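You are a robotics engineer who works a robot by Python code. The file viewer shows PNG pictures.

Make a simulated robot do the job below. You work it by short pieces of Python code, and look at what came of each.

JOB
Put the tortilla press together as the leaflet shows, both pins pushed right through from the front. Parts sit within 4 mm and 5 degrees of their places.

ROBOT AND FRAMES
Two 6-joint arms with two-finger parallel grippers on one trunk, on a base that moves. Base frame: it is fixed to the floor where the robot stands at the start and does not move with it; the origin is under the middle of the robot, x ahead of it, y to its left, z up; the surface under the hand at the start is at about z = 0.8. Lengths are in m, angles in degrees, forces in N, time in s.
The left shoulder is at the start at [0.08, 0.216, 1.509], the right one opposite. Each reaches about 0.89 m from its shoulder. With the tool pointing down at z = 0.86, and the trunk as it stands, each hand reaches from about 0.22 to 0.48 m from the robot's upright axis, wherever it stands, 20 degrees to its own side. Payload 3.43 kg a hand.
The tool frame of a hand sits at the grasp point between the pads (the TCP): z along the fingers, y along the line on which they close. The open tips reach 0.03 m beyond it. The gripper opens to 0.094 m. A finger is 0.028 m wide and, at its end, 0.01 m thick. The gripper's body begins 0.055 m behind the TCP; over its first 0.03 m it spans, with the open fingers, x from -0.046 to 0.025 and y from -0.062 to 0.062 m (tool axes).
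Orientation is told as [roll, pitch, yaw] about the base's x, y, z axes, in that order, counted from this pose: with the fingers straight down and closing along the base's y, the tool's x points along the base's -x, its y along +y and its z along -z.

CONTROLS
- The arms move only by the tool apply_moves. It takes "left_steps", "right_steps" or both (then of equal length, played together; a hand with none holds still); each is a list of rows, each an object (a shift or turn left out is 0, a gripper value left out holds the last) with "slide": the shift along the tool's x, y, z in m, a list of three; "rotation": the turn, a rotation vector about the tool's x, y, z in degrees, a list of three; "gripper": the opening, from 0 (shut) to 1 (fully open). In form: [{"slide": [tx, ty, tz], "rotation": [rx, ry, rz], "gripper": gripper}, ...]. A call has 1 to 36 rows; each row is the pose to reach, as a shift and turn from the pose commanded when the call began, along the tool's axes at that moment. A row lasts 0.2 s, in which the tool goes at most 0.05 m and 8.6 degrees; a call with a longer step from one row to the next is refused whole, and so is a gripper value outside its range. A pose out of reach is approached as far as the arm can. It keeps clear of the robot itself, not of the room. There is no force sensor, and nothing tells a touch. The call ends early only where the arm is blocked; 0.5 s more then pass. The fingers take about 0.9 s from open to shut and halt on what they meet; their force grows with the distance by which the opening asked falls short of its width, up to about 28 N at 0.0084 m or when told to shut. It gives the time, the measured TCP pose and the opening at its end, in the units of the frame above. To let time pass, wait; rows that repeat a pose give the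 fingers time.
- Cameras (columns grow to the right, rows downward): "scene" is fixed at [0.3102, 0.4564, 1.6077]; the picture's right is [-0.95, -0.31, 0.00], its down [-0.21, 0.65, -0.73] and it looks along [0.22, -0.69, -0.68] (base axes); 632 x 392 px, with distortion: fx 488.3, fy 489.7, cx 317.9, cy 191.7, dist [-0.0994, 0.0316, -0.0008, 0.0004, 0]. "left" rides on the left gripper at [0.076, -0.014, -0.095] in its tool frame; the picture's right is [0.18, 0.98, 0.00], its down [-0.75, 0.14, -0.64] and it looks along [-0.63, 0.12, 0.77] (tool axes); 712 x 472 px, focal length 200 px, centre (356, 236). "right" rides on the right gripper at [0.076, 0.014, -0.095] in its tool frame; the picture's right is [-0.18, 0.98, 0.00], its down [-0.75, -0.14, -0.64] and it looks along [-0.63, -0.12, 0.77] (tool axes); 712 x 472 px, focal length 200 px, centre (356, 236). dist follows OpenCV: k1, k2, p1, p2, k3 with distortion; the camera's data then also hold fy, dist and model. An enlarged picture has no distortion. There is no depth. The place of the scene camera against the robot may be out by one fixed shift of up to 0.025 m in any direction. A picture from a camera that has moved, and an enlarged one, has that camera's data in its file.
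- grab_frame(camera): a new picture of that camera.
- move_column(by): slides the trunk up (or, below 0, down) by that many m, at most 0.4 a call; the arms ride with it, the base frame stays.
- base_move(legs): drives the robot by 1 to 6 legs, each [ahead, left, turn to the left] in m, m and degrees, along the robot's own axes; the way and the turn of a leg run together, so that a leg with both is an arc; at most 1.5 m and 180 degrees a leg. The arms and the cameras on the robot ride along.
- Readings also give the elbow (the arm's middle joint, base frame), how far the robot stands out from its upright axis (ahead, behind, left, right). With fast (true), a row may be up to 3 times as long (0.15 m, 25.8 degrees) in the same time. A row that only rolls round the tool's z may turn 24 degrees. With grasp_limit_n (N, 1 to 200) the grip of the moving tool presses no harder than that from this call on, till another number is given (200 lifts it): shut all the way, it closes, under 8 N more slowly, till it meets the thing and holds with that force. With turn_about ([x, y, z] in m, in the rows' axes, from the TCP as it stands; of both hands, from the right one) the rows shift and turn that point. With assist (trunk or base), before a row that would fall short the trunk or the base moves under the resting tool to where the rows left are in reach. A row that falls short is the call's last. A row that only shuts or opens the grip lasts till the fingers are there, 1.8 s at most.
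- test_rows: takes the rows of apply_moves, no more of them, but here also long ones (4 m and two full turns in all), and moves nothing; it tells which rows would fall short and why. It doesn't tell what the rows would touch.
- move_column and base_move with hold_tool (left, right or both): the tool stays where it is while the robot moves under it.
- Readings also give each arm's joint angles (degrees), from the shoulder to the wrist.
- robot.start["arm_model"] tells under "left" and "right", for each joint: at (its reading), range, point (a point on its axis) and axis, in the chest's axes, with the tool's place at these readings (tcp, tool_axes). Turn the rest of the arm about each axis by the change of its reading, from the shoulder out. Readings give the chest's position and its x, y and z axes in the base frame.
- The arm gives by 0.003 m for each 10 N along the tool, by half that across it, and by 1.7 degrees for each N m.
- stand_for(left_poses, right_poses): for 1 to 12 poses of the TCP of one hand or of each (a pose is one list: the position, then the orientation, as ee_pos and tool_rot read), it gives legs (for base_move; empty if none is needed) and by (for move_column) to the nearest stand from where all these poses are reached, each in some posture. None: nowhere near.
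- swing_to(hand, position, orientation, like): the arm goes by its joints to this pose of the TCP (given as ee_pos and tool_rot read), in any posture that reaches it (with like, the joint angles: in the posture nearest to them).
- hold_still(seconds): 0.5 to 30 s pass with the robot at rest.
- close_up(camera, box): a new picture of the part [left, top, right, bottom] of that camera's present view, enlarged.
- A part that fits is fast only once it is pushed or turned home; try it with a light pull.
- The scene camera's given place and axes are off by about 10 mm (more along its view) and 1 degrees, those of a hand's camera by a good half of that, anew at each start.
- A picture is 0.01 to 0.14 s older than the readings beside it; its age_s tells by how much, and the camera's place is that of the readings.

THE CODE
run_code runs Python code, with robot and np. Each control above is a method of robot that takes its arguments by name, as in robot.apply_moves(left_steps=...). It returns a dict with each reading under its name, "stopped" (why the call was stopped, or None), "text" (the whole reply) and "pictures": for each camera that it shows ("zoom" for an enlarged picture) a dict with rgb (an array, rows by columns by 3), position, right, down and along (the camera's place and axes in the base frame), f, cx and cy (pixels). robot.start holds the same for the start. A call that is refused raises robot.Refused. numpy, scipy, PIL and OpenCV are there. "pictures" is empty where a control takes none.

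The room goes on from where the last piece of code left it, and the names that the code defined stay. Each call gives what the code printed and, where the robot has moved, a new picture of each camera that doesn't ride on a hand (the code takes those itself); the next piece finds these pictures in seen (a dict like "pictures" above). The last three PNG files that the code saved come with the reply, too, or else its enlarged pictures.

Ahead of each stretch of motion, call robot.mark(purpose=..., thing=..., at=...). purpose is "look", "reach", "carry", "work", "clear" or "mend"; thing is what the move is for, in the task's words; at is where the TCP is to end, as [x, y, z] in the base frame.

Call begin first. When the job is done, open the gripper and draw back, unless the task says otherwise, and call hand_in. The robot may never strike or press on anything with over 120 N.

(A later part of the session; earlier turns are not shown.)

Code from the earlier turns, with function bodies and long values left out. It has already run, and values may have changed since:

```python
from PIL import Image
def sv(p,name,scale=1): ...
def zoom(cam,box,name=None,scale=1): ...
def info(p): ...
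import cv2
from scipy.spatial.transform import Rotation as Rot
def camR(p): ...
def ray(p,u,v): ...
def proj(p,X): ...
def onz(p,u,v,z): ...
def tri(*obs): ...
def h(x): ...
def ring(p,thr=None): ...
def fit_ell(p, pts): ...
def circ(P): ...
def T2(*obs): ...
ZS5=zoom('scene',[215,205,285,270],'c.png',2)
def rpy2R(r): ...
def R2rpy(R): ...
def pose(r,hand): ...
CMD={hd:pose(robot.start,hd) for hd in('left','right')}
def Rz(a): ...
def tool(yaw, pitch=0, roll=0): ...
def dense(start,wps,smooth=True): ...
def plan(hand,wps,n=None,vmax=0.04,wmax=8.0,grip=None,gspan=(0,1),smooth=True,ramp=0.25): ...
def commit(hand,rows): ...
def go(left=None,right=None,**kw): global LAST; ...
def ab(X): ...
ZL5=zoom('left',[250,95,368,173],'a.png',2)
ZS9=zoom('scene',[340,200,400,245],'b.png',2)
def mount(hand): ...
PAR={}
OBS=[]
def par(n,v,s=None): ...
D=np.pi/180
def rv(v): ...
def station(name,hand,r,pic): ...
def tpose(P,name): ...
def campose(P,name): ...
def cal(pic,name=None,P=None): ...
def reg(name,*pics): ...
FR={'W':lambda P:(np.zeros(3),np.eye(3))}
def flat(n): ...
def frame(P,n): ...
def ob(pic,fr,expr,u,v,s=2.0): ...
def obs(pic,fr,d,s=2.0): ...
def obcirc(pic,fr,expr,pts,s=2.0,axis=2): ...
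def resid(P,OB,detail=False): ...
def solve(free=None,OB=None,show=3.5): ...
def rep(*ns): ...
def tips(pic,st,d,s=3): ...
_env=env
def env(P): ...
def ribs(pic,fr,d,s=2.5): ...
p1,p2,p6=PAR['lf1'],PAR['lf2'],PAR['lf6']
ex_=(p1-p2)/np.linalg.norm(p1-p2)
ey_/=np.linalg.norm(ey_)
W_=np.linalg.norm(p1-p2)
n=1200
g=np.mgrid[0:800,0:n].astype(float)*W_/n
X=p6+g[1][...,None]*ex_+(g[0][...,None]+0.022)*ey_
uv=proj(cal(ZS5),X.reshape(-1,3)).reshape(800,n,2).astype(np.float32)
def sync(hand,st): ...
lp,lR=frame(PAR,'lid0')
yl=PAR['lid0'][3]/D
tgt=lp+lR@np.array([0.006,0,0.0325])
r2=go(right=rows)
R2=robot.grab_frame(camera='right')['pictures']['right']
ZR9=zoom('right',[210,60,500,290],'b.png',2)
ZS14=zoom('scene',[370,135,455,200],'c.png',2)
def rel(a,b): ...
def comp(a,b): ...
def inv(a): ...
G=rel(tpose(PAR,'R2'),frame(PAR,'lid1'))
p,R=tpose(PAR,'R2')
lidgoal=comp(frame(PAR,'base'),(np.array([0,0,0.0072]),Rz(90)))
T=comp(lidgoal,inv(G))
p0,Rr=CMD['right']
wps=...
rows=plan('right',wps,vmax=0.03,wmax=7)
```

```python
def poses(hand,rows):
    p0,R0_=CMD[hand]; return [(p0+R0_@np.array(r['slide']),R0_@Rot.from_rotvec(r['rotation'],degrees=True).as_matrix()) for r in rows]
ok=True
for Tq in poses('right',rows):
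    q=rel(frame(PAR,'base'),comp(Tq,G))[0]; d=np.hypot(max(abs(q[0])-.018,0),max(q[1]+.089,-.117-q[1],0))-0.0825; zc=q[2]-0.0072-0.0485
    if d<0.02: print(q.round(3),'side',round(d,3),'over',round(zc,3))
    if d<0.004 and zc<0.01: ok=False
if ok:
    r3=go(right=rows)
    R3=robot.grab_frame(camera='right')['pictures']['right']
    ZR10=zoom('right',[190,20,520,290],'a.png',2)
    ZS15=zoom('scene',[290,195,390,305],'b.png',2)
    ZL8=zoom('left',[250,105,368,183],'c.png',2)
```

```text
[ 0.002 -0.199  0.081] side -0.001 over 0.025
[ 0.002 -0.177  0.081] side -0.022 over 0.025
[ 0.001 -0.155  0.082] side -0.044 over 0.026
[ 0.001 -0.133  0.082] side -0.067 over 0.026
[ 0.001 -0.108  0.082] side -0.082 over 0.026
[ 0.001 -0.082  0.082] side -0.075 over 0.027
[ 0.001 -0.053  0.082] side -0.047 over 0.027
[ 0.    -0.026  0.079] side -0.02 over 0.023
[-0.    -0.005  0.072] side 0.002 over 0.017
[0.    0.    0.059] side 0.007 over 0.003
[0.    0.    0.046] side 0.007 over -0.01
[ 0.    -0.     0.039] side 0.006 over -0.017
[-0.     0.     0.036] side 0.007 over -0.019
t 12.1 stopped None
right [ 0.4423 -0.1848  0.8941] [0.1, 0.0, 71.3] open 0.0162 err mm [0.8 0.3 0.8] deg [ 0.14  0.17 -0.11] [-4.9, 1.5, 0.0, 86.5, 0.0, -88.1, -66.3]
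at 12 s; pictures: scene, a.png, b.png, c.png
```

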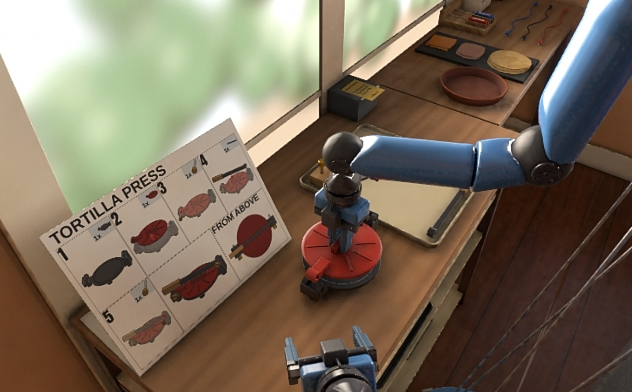

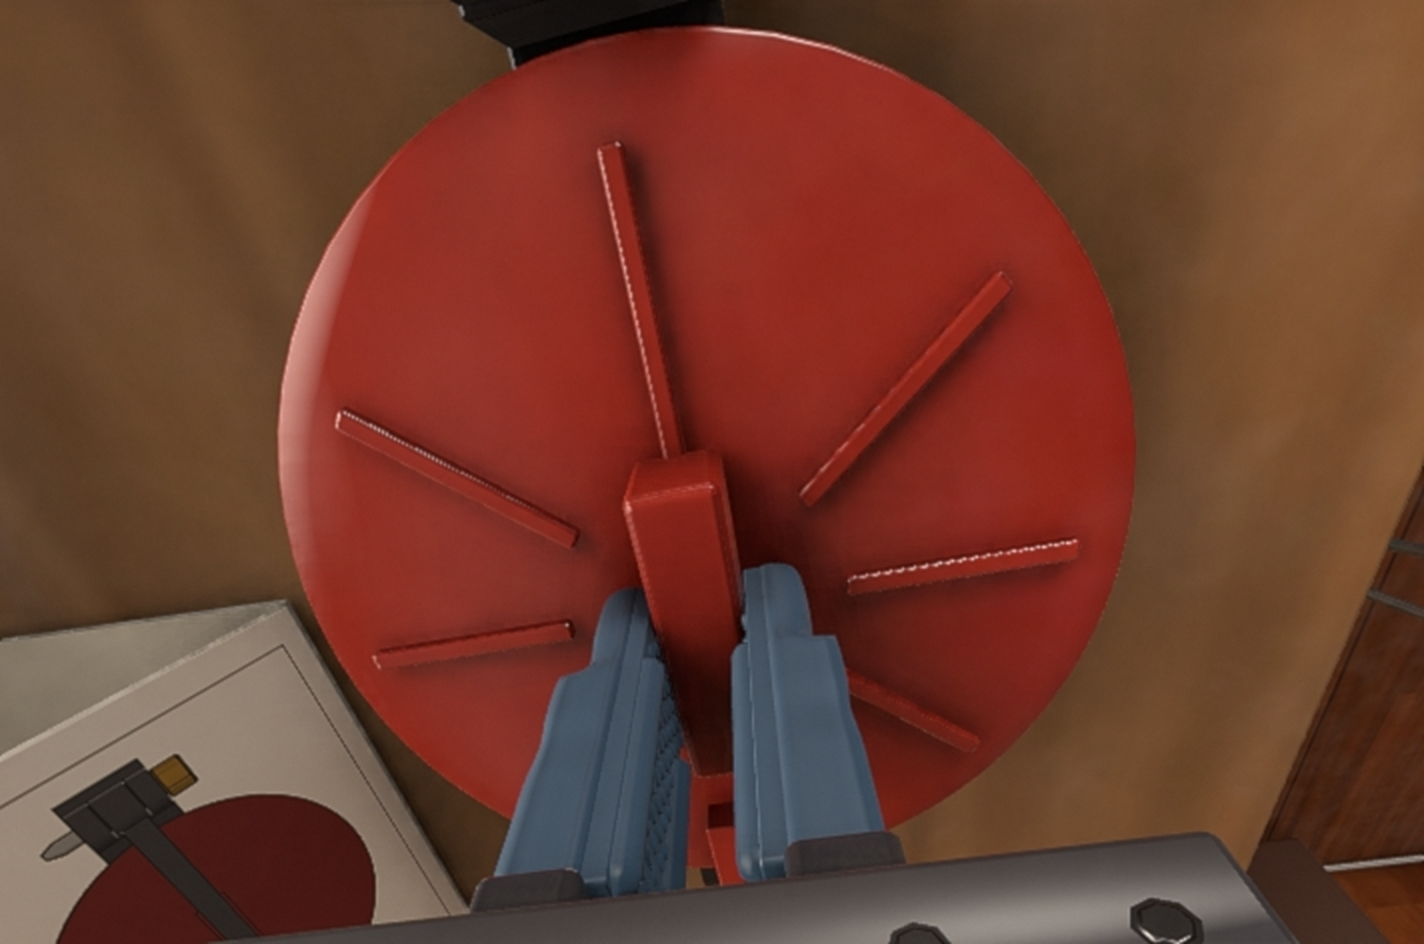

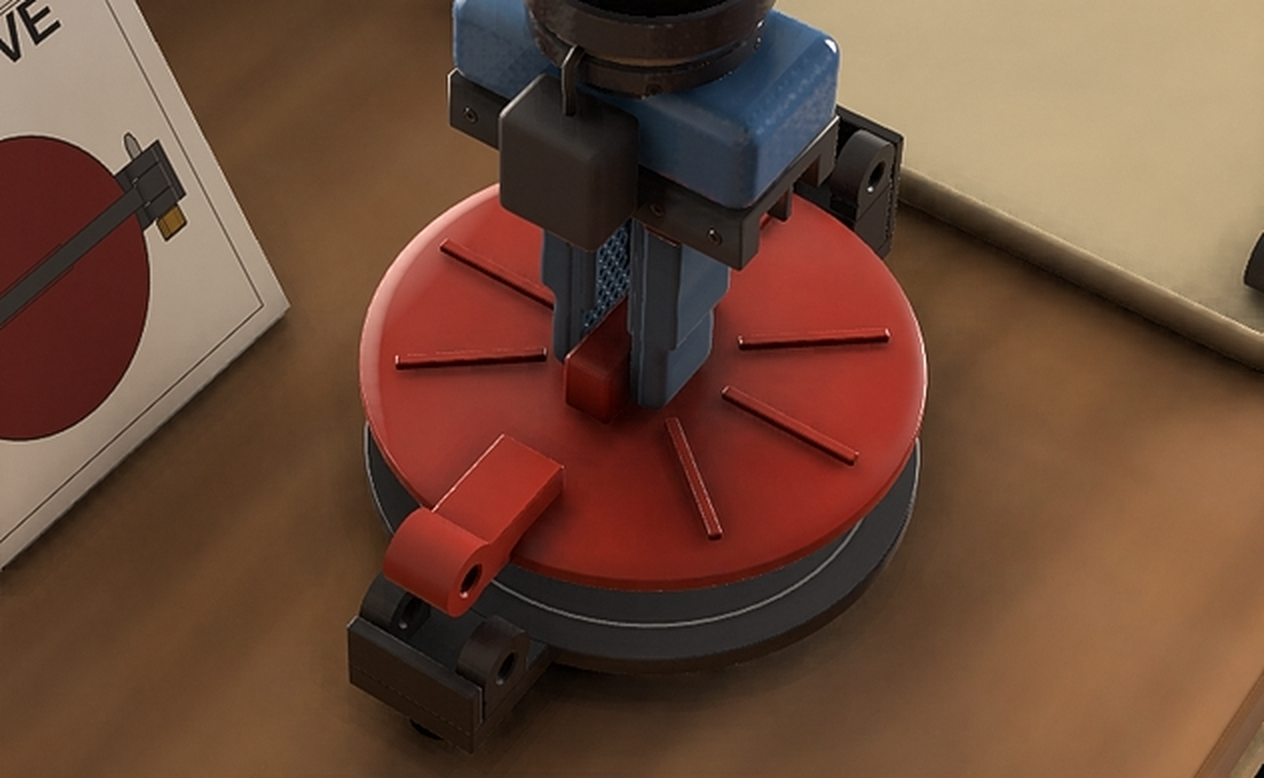

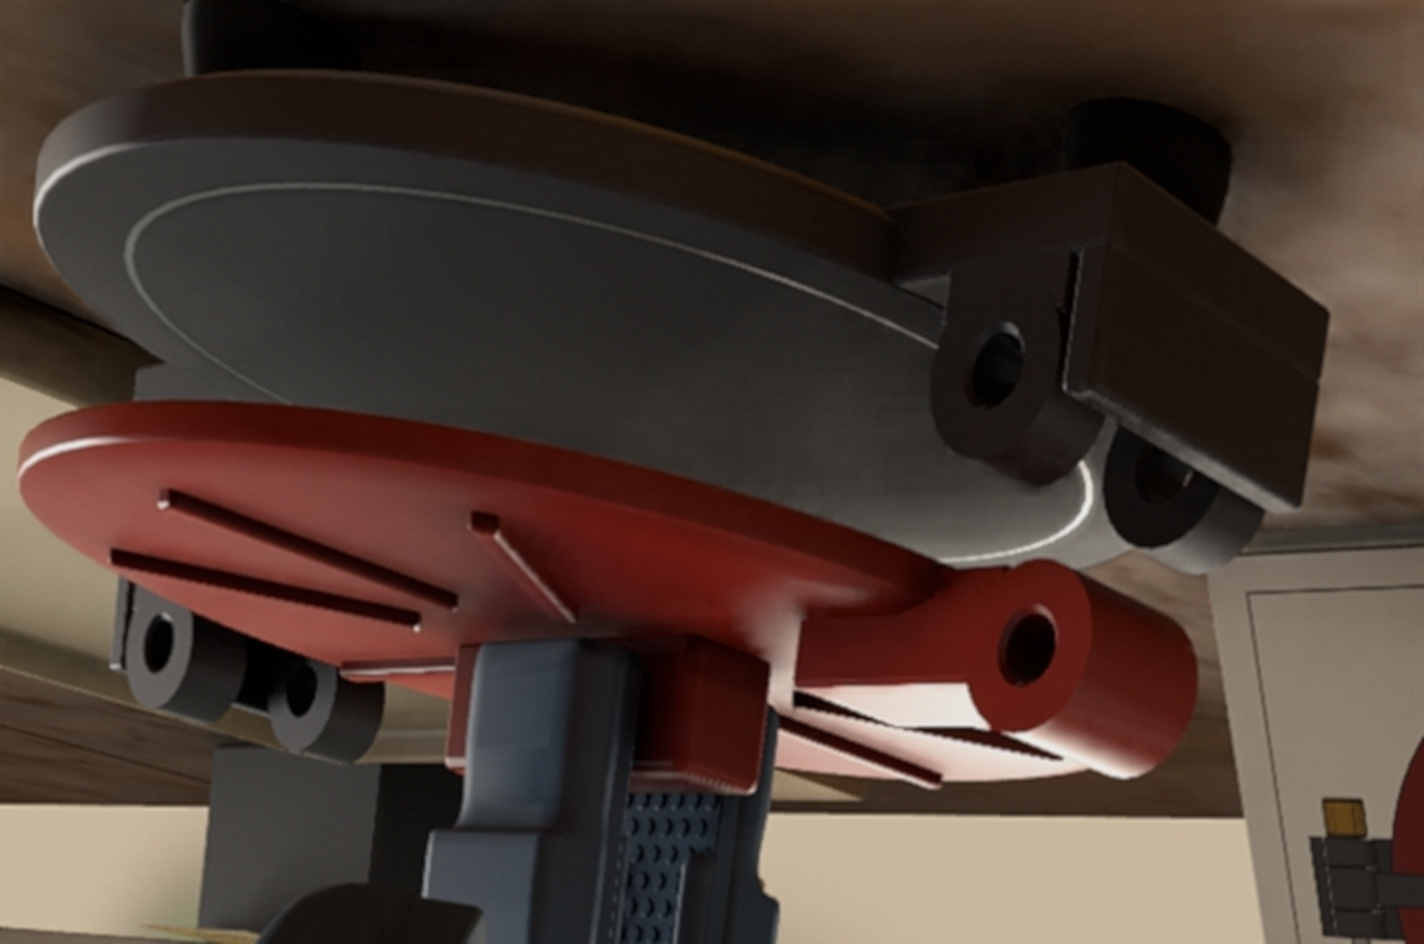

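```python
ZS16=zoom('scene',[295,255,345,305],'a.png',2)
ZR11=zoom('right',[240,0,400,106],'b.png',2)
ZL9=zoom('left',[300,120,385,176],'c.png',2)
print(info(ZL8),info(ZL5),info(ZL9))
```

```text
{'position': [0.3208, 0.198, 0.9406], 'right': [0.8205, 0.5494, -0.1578], 'down': [0.0589, 0.1933, 0.9794], 'along': [0.5685, -0.8129, 0.1262], 'f': 1207.8, 'cx': 639.6, 'cy': 791.1, 'age_s': 0.033} {'position': [0.3195, 0.1977, 0.9417], 'right': [0.8205, 0.5494, -0.1582], 'down': [0.058, 0.1953, 0.9791], 'along': [0.5687, -0.8125, 0.1284], 'f': 1207.8, 'cx': 639.6, 'cy': 851.5, 'age_s': 0.022} {'position': [0.3208, 0.198, 0.9406], 'right': [0.8205, 0.5494, -0.1578], 'down': [0.0589, 0.1933, 0.9794], 'along': [0.5685, -0.8129, 0.1262], 'f': 1676.7, 'cx': 469.1, 'cy': 973.1, 'age_s': 0.033}
at 12 s; pictures: a.png, b.png, c.png
```

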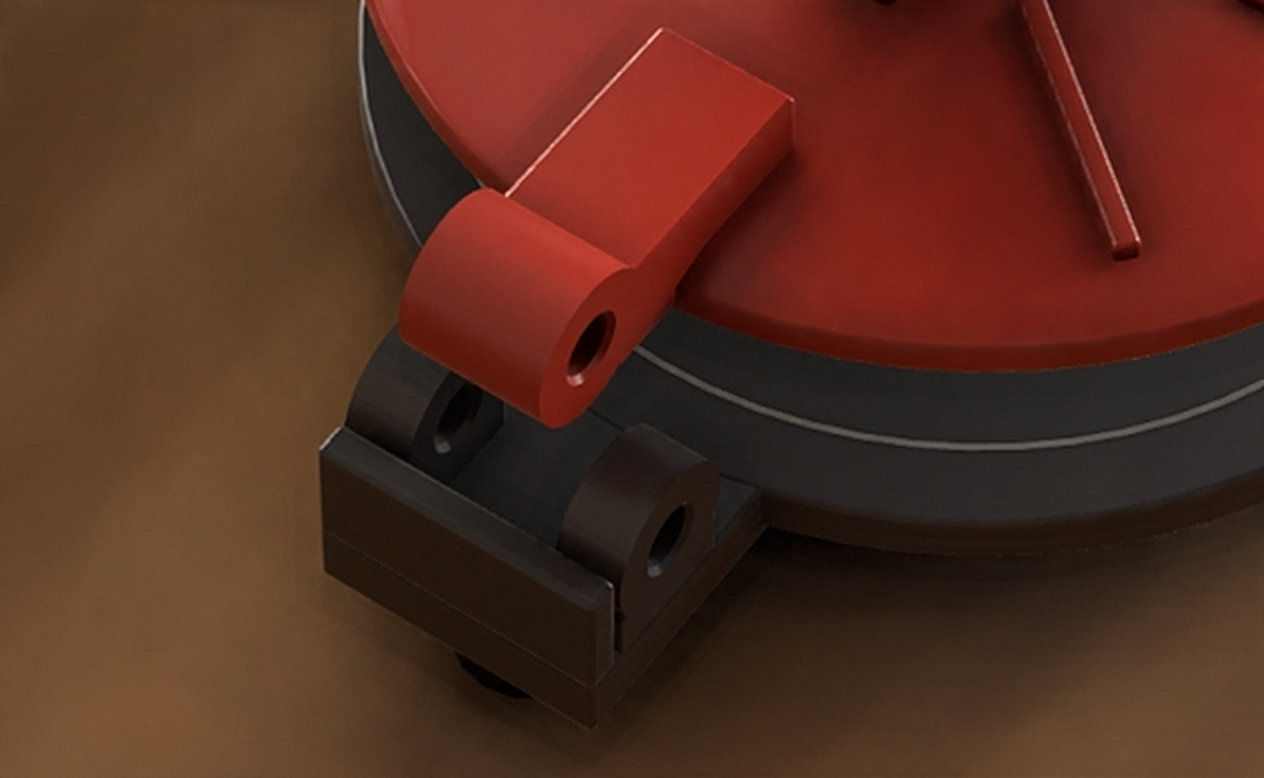

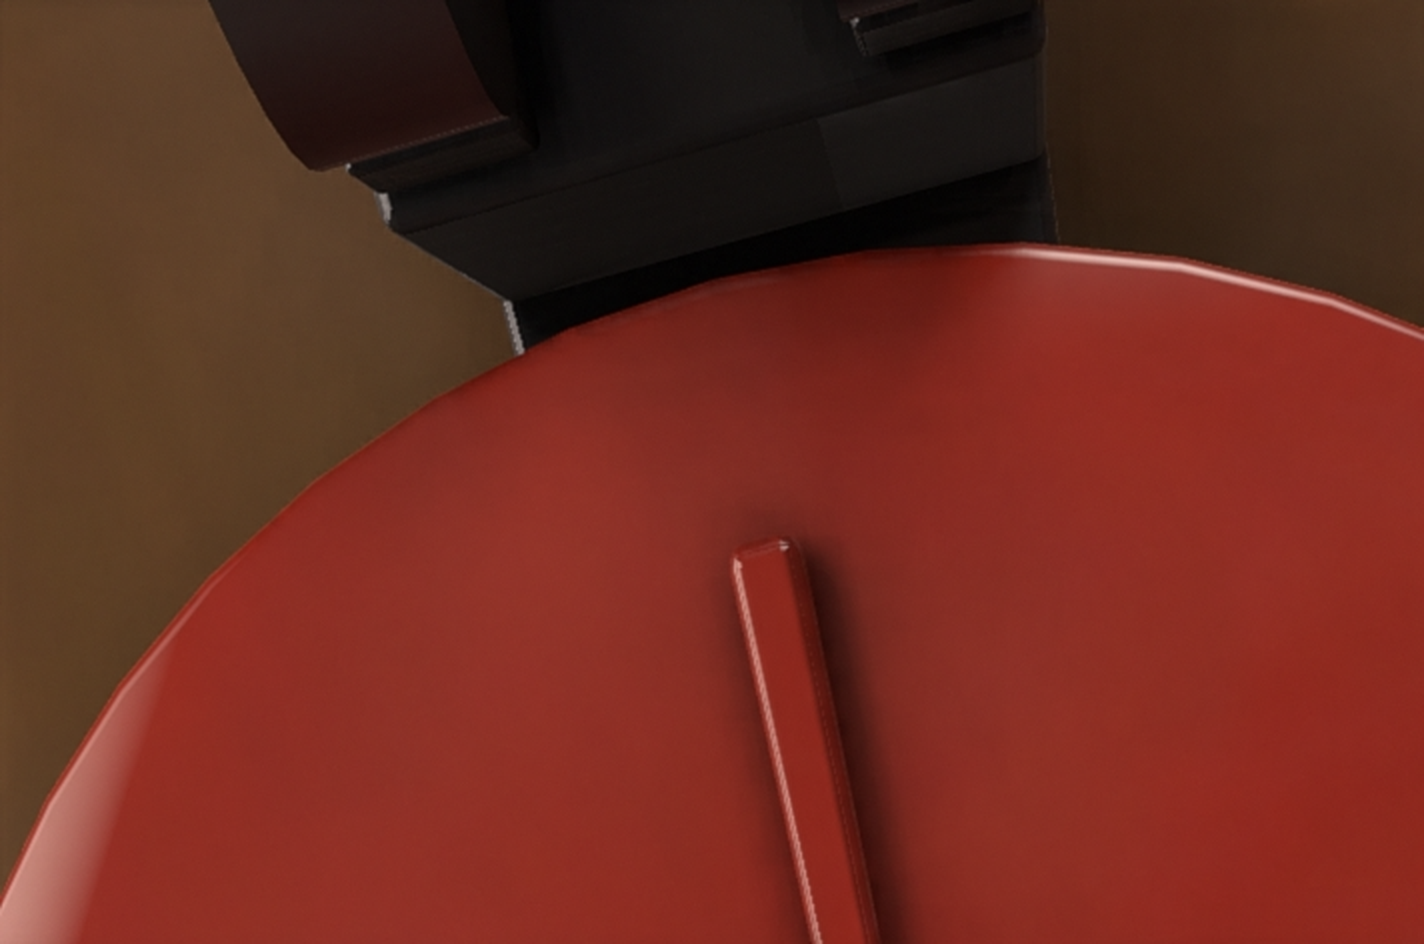

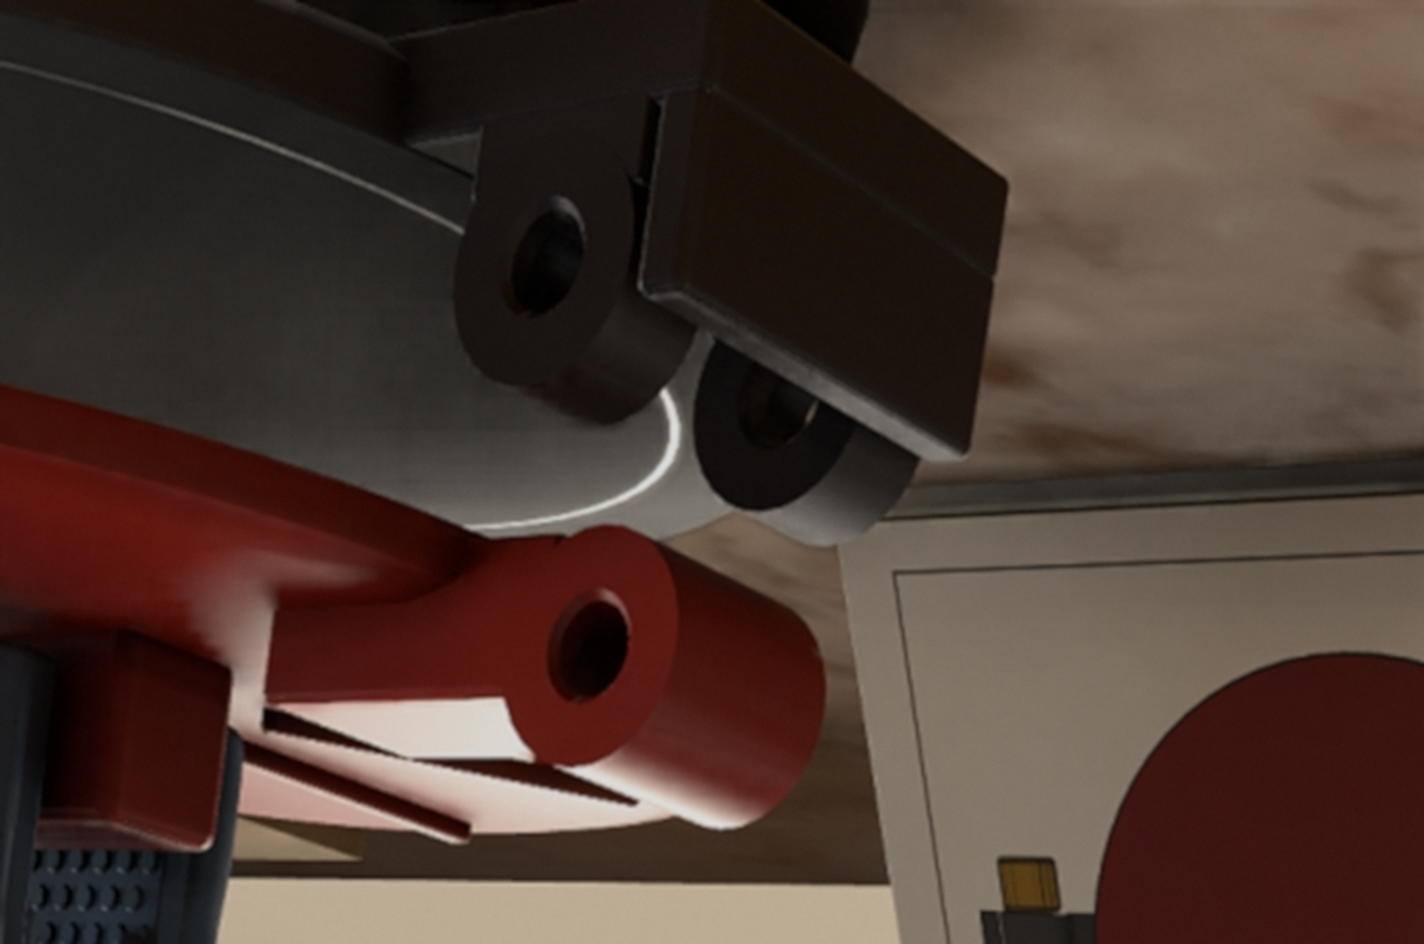

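```python
station('R3','right',r3,R3); station('L3','left',r3,ZL8); reg('R3',R3,ZR10,ZR11); reg('L3',ZL8,ZL9); reg('S',ZS15,ZS16)
def free6(n,T,s): 
    par(n,np.r_[T[0],0,0,0],s); R_=T[1].copy(); FR[n]=lambda P:(P[n][:3],rv(P[n][3:])@R_)
free6('lid2',comp(tpose(PAR,'R3'),G),[.003]*3+[1.5*D]*3)
par('rl_',.011); par('re_',.011); par('ax0',.055); par('pin_',-.089)
def H(l): return h(np.array(l,float))
ribs(ZR10,'lid2',{'o180':(610,146),'o135':(1005,280),'i135':(805,499),'o90':(1077,549),'i90':(850,586),'o45':(975,745),'o-90':(375,662),'i-90':(573,630),'o-135':(338,419),'i-135':(575,539)})
ribs(ZR11,'lid2',{'o180':(763,549)},5)
ribs(ZS15,'lid2',{'o135':(888,332),'i135':(739,341),'o90':(855,457),'i90':(725,389),'o45':(715,533),'i45':(672,420),'o-45':(397,359),'i-45':(545,352),'o-90':(443,243)})
ribs(ZS16,'lid2',{'o45':(1126,244)},3)
ribs(ZL8,'lid2',{'o90':(166,504),'o45':(486,528),'o135':(112,562),'i135':(417,627),'i90':(457,606)},4)
obs(ZS16,'lid2',{'ex,ew,ez':(592,348),'ax0,ew,jz':(794,100),'ax0,-ew,jz':(661,27)}); obs(ZL9,'lid2',{'ex,ew,ez':(589,646),'ax0,ew,jz':(266,701),'jx,ew,jz':(504,697)}); obs(ZL8,'lid2',{'ex,ew,ez':(1027,646)})
obs(ZS14,'lid1',{'ax0,ew,jz':(425,338),'ax0,-ew,jz':(470,294)},3)
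obcirc(ZL9,'lid2','ex,ew,ez,re_',H([(600,526),(650,547),(679,615),(660,700),(620,748),(568,766),(534,760)]),axis=1)
obcirc(ZL9,'lid2','ex,-ew,ez,re_',H([(825,680),(812,750),(770,810),(722,829)]),axis=1)
obcirc(ZS16,'lid2','ex,ew,ez,re_',H([(540,405),(556,429),(548,350),(578,298),(620,268)]),axis=1)
obcirc(ZS16,'lid2','ex,-ew,ez,re_',H([(400,320),(415,265),(450,212),(484,189)]),axis=1)
obs(ZS16,'base',{'-w,hb,hz':(668,540),'-w,bl,zb':(594,728),'w,bl,zb':(325,571),'-w,bl,zq':(594,685)})
obs(ZL9,'base',{'-w,hb,hz':(543,257),'w,bl,zb':(1008,183),'w,bl,zw':(967,459),'-w,bl,zq':(709,88)},2.5); obs(ZL9,'W',{'lf1':(895,573)})
obs(ZL8,'base',{'-w,hb,hz':(995,364),'-w,bl,zb':(1123,162),'w,bl,zb':(1329,312),'-w2,pb,pz':(159,645),'g2,pb,pz':(302,689)})
obcirc(ZL8,'base','0,0,0,rring',H([(130,256),(320,186),(600,228),(880,320),(1088,490),(980,557),(200,352)]),1.5)
obcirc(ZL9,'base','-w,hb,hz,rl_',H([(455,290),(465,345),(508,385),(632,215)]),axis=0)
obcirc(ZL9,'base','-g1,hb,hz,rl_',H([(605,424),(660,395),(690,348)]),axis=0)
obcirc(ZL9,'base','g1,hb,hz,rl_',H([(695,405),(712,480),(760,511),(810,488),(845,440)]),axis=0)
obcirc(ZL9,'base','w,hb,hz,rl_',H([(825,546),(880,520),(917,462)]),axis=0)
obs(ZR10,'W',{'lf1':(283,645)}); obs(ZR11,'base',{'w2,pin_,zq':(505,300),'-w2,pin_,zq':(1047,155)},6); obs(ZS9,'base',{'w2,pin_,zq':(400,491),'-w2,pin_,zq':(645,608)},3)
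obs(ZS15,'R3',{'-sx,y2,sz':(714,237),'-sx,y1,sz':(657,209),'-sx,-y2,sz':(471,116)})
solve(show=2.0); rep('base','m_right','m_left','st_R3','st_L3','ex','ez','ew','hb','hz','g1','w','rl_','re_','lid2','pin_')
q=rel(frame(PAR,'base'),frame(PAR,'lid2')); print('lid in base',q[0]*1e3,Rot.from_matrix(q[1]@Rz(-90)).as_rotvec(degrees=True)); print('eye',(q[0]+q[1]@[PAR['ex'][0],0,PAR['ez'][0]])*1e3)
p,R=tpose(PAR,'R3'); print('cmd-est',(CMD['right'][0]-p)*1e3, Rot.from_matrix(CMD['right'][1]@R.T).as_rotvec(degrees=True))
G2=rel(tpose(PAR,'R3'),frame(PAR,'lid2')); print(G2)
```

```text
rms px(2x) 1.389060624660209
  big L0 W lf6 [-3.2  0.6]
  big L1 base 0,0,0,rring [-1.4  1.8 -0.   0.   0.  -0.9]
  big L3 lid2 ex,ew,ez,re_ [ 0.2  4.2 -0.4 -0.3  1.8  2.8]
  big S lid2 ex,ew,ez,re_ [ 1.7 -3.1 -3.8 -4.3  0.7]
  big L3 base -w,bl,zq [-6.1 -1.6]
  big L3 base g1,hb,hz,rl_ [ 1.   4.2 -1.1  0.5  2.8]
base [ 439.5 -191.2  824.2 -323. ] +- [0.3 0.3 0.4 1. ]
m_right [-4.3  0.5 -0.9  4.   7.8 -6.2] +- [0.2 0.1 0.5 1.1 1.4 1.2]
m_left [ 0.9 -2.3 -0.7 -6.9  5.  -1. ] +- [0.2 0.1 0.5 1.  1.1 1.1]
st_R3 [ 0.7  0.3 -0.2 -0.3  0.3  0.2] +- [0.3 0.3 0.4 1.6 1.5 1.4]
st_L3 [-0.5 -0.1  0.  -0.4  0.5 -0.9] +- [0.4 0.4 0.4 1.2 1.2 1.2]
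ex [100.] +- [0.2]
ez [4.2] +- [0.5]
ew [10.6] +- [0.1]
hb [99.9] +- [0.2]
hz [11.6] +- [0.1]
g1 [11.4] +- [0.1]
w [21.2] +- [0.1]
rl_ [10.9] +- [0.1]
re_ [10.9] +- [0.1]
lid2 [ 440.3 -191.3  861.1    2.8   -2.8   -0.5] +- [0.3 0.3 0.4 3.7 3.6 1.7]
pin_ [-88.3] +- [0.3]
lid in base [ 0.8797  0.1011 36.9224] [ 0.261   0.0808 -0.1822]
eye [  1.204  100.0699  41.5758]
cmd-est [-0.8833  0.3268 -0.894 ] [-0.0953 -0.1714  0.1518]
(array([0.0063, 0.    , 0.0331]), array([[-1.    ,  0.0009,  0.0053],
       [ 0.0009,  1.    ,  0.0001],
       [-0.0053,  0.0001, -1.    ]]))
at 12 s; pictures: none, as the robot has not moved
```

```python
sync('right','R3')
lidgoal=comp(frame(PAR,'base'),(np.array([0,-0.0002,0.0074]),Rz(90)))
T=comp(lidgoal,inv(G2)); print(T[0],R2rpy(T[1]))
rows=plan('right',[(T[0]+[0,0,0.0222],T[1])],n=3)
r4=go(right=rows)
ZS17=zoom('scene',[295,255,345,305],'a.png',2)
ZR12=zoom('right',[190,0,520,270],'b.png',2)
ZL10=zoom('left',[300,120,385,176],'c.png',2)
```

```text
[ 0.4415 -0.1853  0.8646] [ 0.0071  0.3062 71.4451]
t 13.1 stopped None
right [ 0.4394 -0.1837  0.8858] [-0.2, 0.4, 71.2] open 0.0162 err mm [-2.1  1.6 -1.1] deg [-0.16 -0.17 -0.24] [-5.3, 1.5, 0.0, 85.1, -0.5, -86.7, -65.9]
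at 13 s; pictures: scene, a.png, b.png, c.png
```

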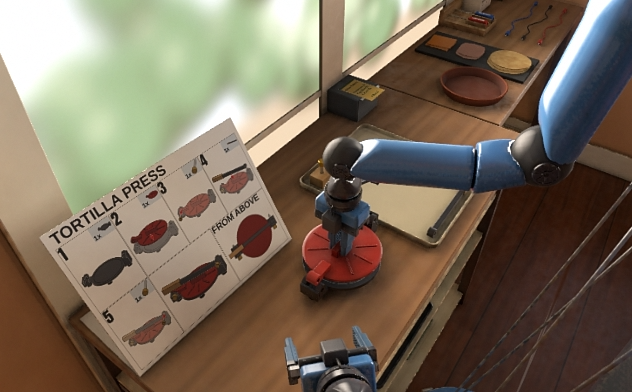

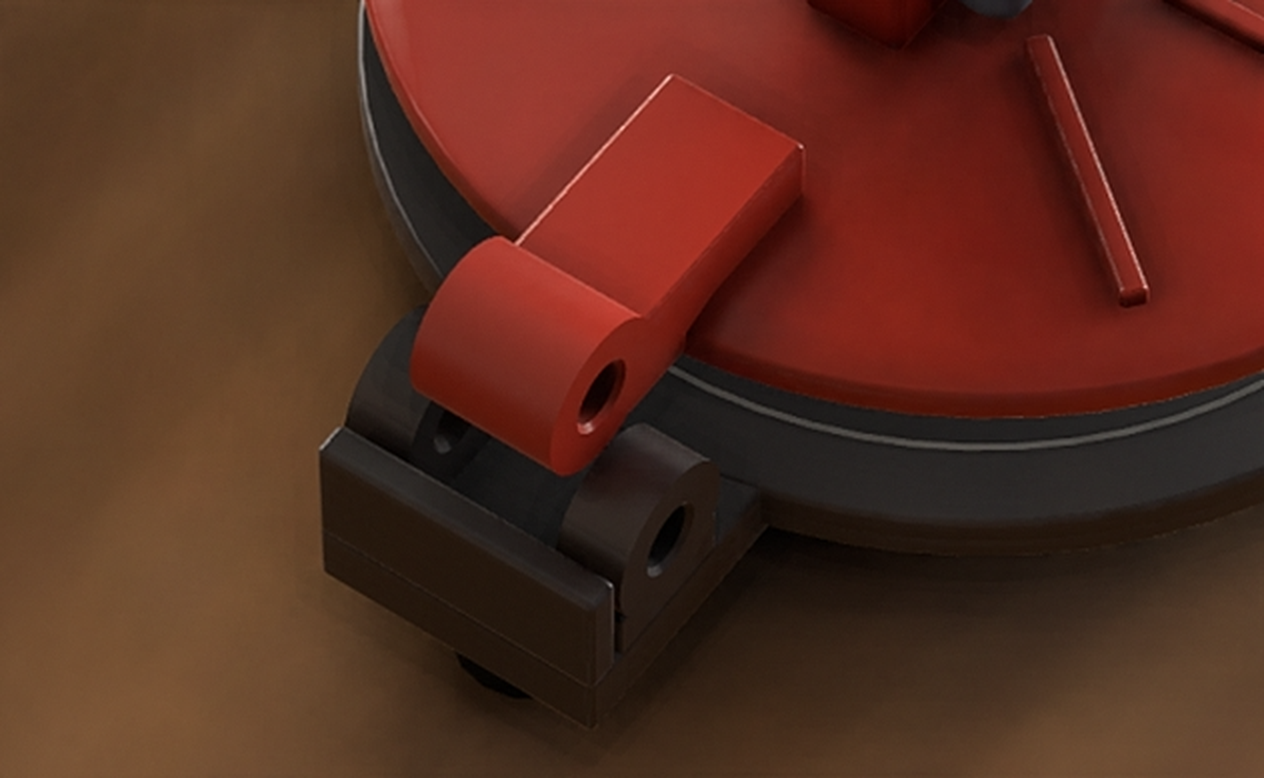

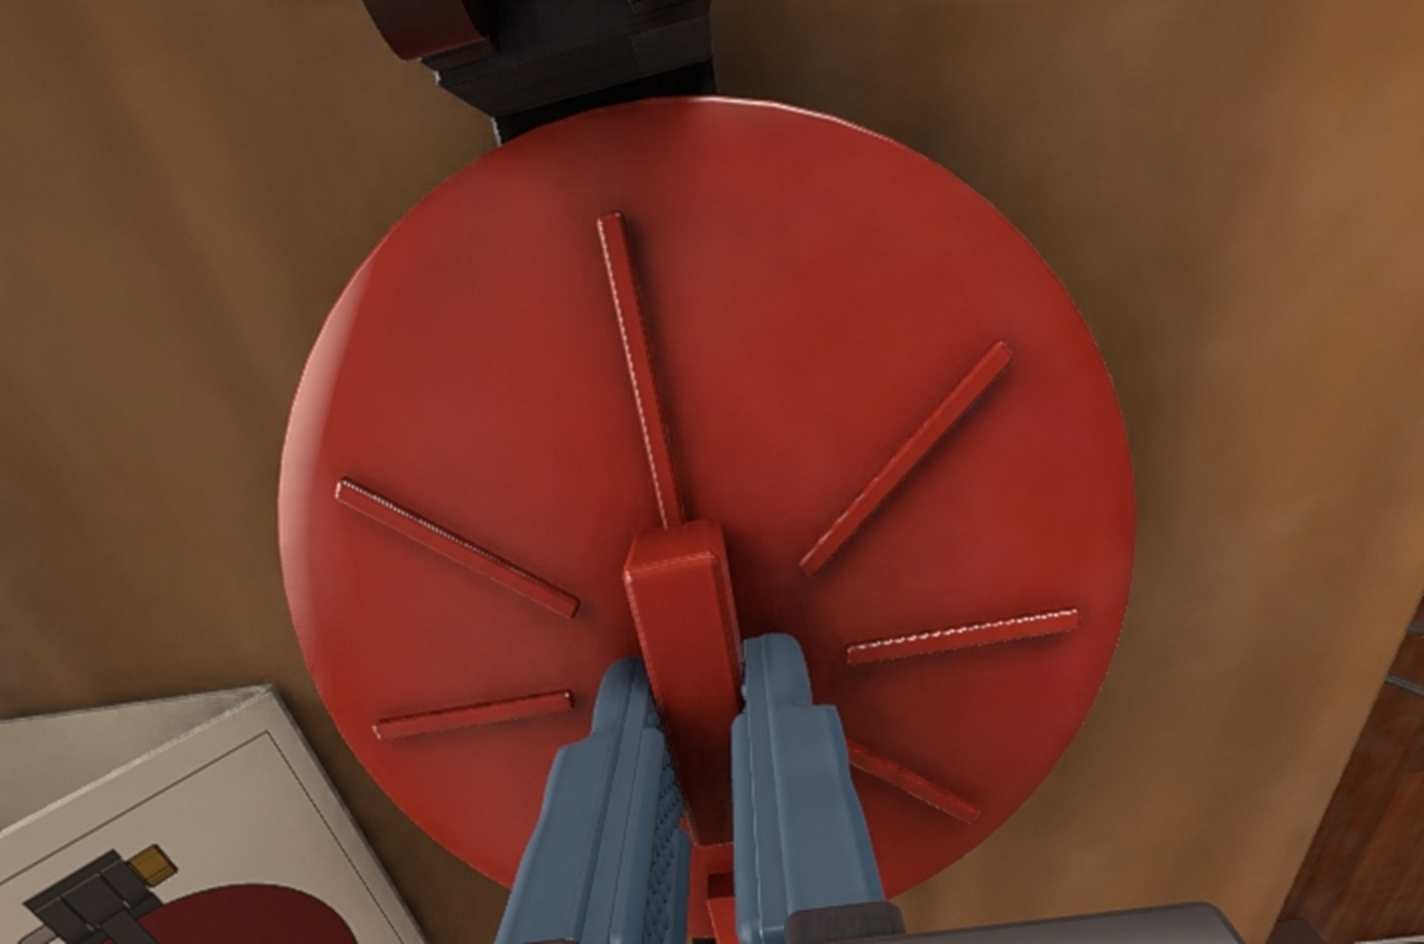

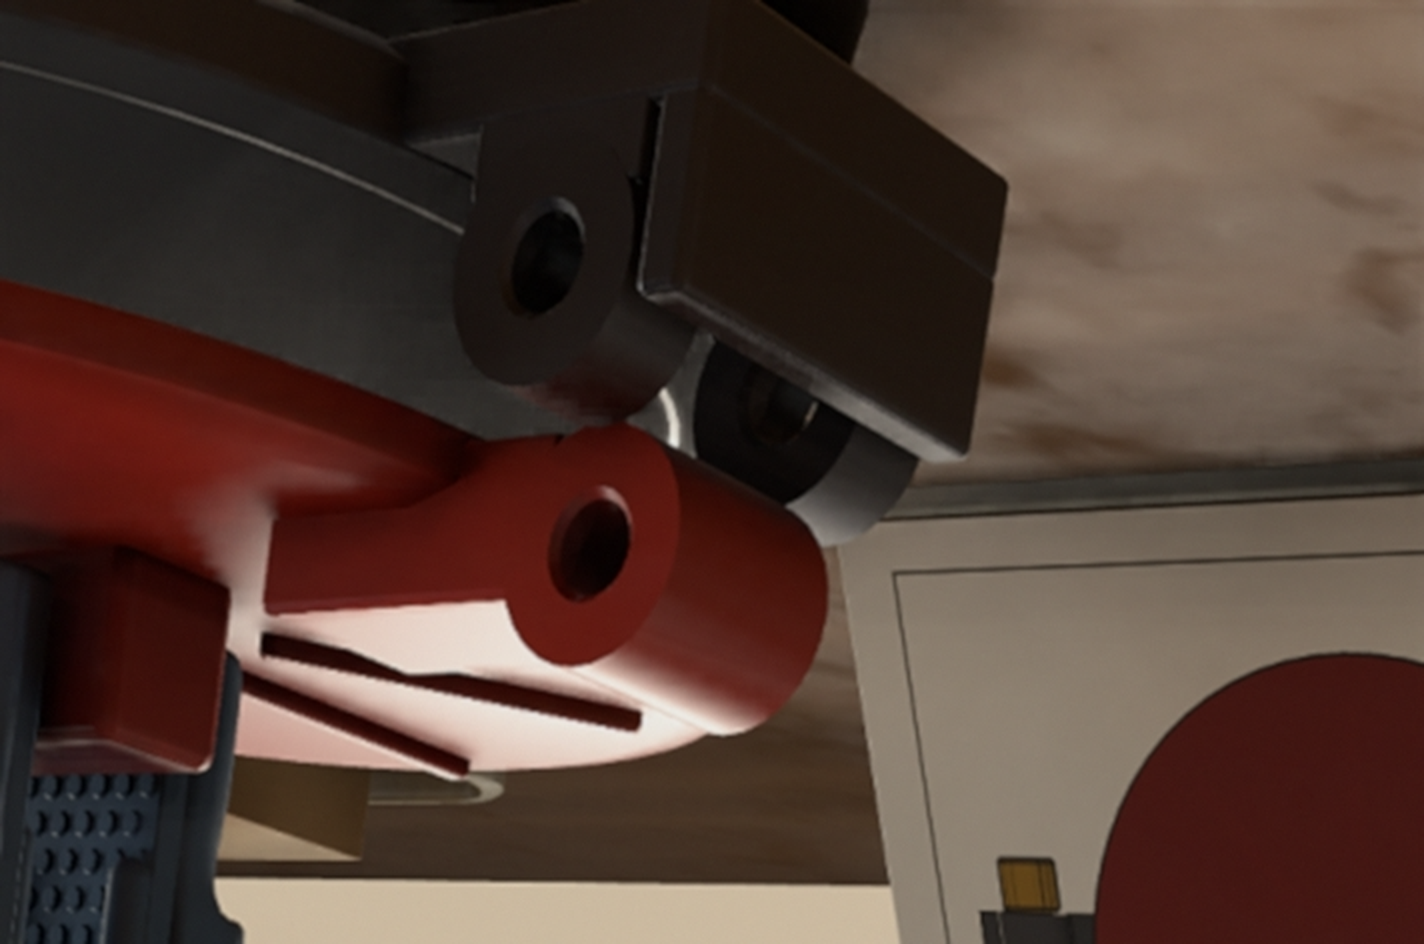

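```python
station('R4','right',r4,ZR12); reg('R4',ZR12); reg('L3',ZL10); reg('S',ZS17)
n0=len(OBS)
par('G3',np.zeros(6),[.0001]*3+[.1*D]*3); FR['lid3']=lambda P:comp(comp(tpose(P,'R4'),G2),(P['G3'][:3],rv(P['G3'][3:])))
ribs(ZR12,'lid3',{'o180':(610,215),'o135':(1005,349),'i135':(805,568),'o90':(1077,618),'i90':(850,655),'o45':(975,814),'o-90':(375,731),'i-90':(573,699),'o-135':(338,488),'i-135':(575,608)})
obs(ZR12,'W',{'lf1':(268,732)}); obs(ZR12,'base',{'w2,pin_,zq':(493,117),'-w2,pin_,zq':(714,58)},3)
ribs(ZS17,'lid3',{'o45':(1133,291),'i45':(1037,38)},3)
obs(ZS17,'lid3',{'ex,ew,ez':(602,396),'ax0,ew,jz':(803,148),'ax0,-ew,jz':(672,74)}); obs(ZL10,'lid3',{'ex,ew,ez':(591,544),'ax0,ew,jz':(266,613),'jx,ew,jz':(506,600)})
obcirc(ZL10,'lid3','ex,-ew,ez,re_',H([(827,585),(813,655),(771,715),(724,735)]),axis=1)
solve(['st_R4','G3'],OBS[n0:],show=2)
q=rel(frame(PAR,'base'),frame(PAR,'lid3')); print('lid in base',q[0]*1e3,Rot.from_matrix(q[1]@Rz(-90)).as_rotvec(degrees=True)); print('eye',(q[0]+q[1]@[PAR['ex'][0],0,PAR['ez'][0]])*1e3)
p,R=tpose(PAR,'R4'); print('cmd-est',(CMD['right'][0]-p)*1e3, Rot.from_matrix(CMD['right'][1]@R.T).as_rotvec(degrees=True))
print('direct',ab(tri((cal(ZS17),h(602),h(396)),(cal(ZL10),h(591),h(544)))[0])-ab(tri((cal(ZS17),h(668),h(540)),(cal(ZL10),h(543),h(257)))[0]))
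```

```text
rms px(2x) 1.5924163850537023
  big S lid3 ax0,-ew,jz [-4.4 -1.6]
  big L3 lid3 ax0,ew,jz [-4.1 -1.4]
lid in base [-0.658  -0.021  29.1718] [-0.2191 -0.161  -0.2278]
eye [-0.2717 99.9831 32.9882]
cmd-est [ 0.5544 -0.5532  0.4453] [0.2505 0.0809 0.2353]
direct [ 0.0103 -0.      0.0213]
at 13 s; pictures: none, as the robot has not moved
```

```python
sync('right','R4'); p,R=CMD['right']; bp_,bR=frame(PAR,'base'); A=bR[:,0]; B=bR[:,1]
rows=plan('right',[(p+0.0003*A-0.0001*B+[0,0,-0.0220],R)],n=6)
r5=go(right=rows)
ZS18=zoom('scene',[295,255,345,305],'a.png',2)
ZL12=zoom('left',[250,105,368,183],'b.png',2)
ZL11=zoom('left',[300,120,385,176],'c.png',2)
ZR13=zoom('right',[190,0,520,270])
```

```text
t 14.8 stopped None
right [ 0.4421 -0.1839  0.8652] [-0.2, 0.4, 71.2] open 0.0162 err mm [0.9 1.  0.8] deg [ 0.1  -0.09 -0.01] [-5.2, 2.3, 0.0, 80.2, -0.4, -82.5, -66.0]
at 15 s; pictures: scene, a.png, b.png, c.png
```

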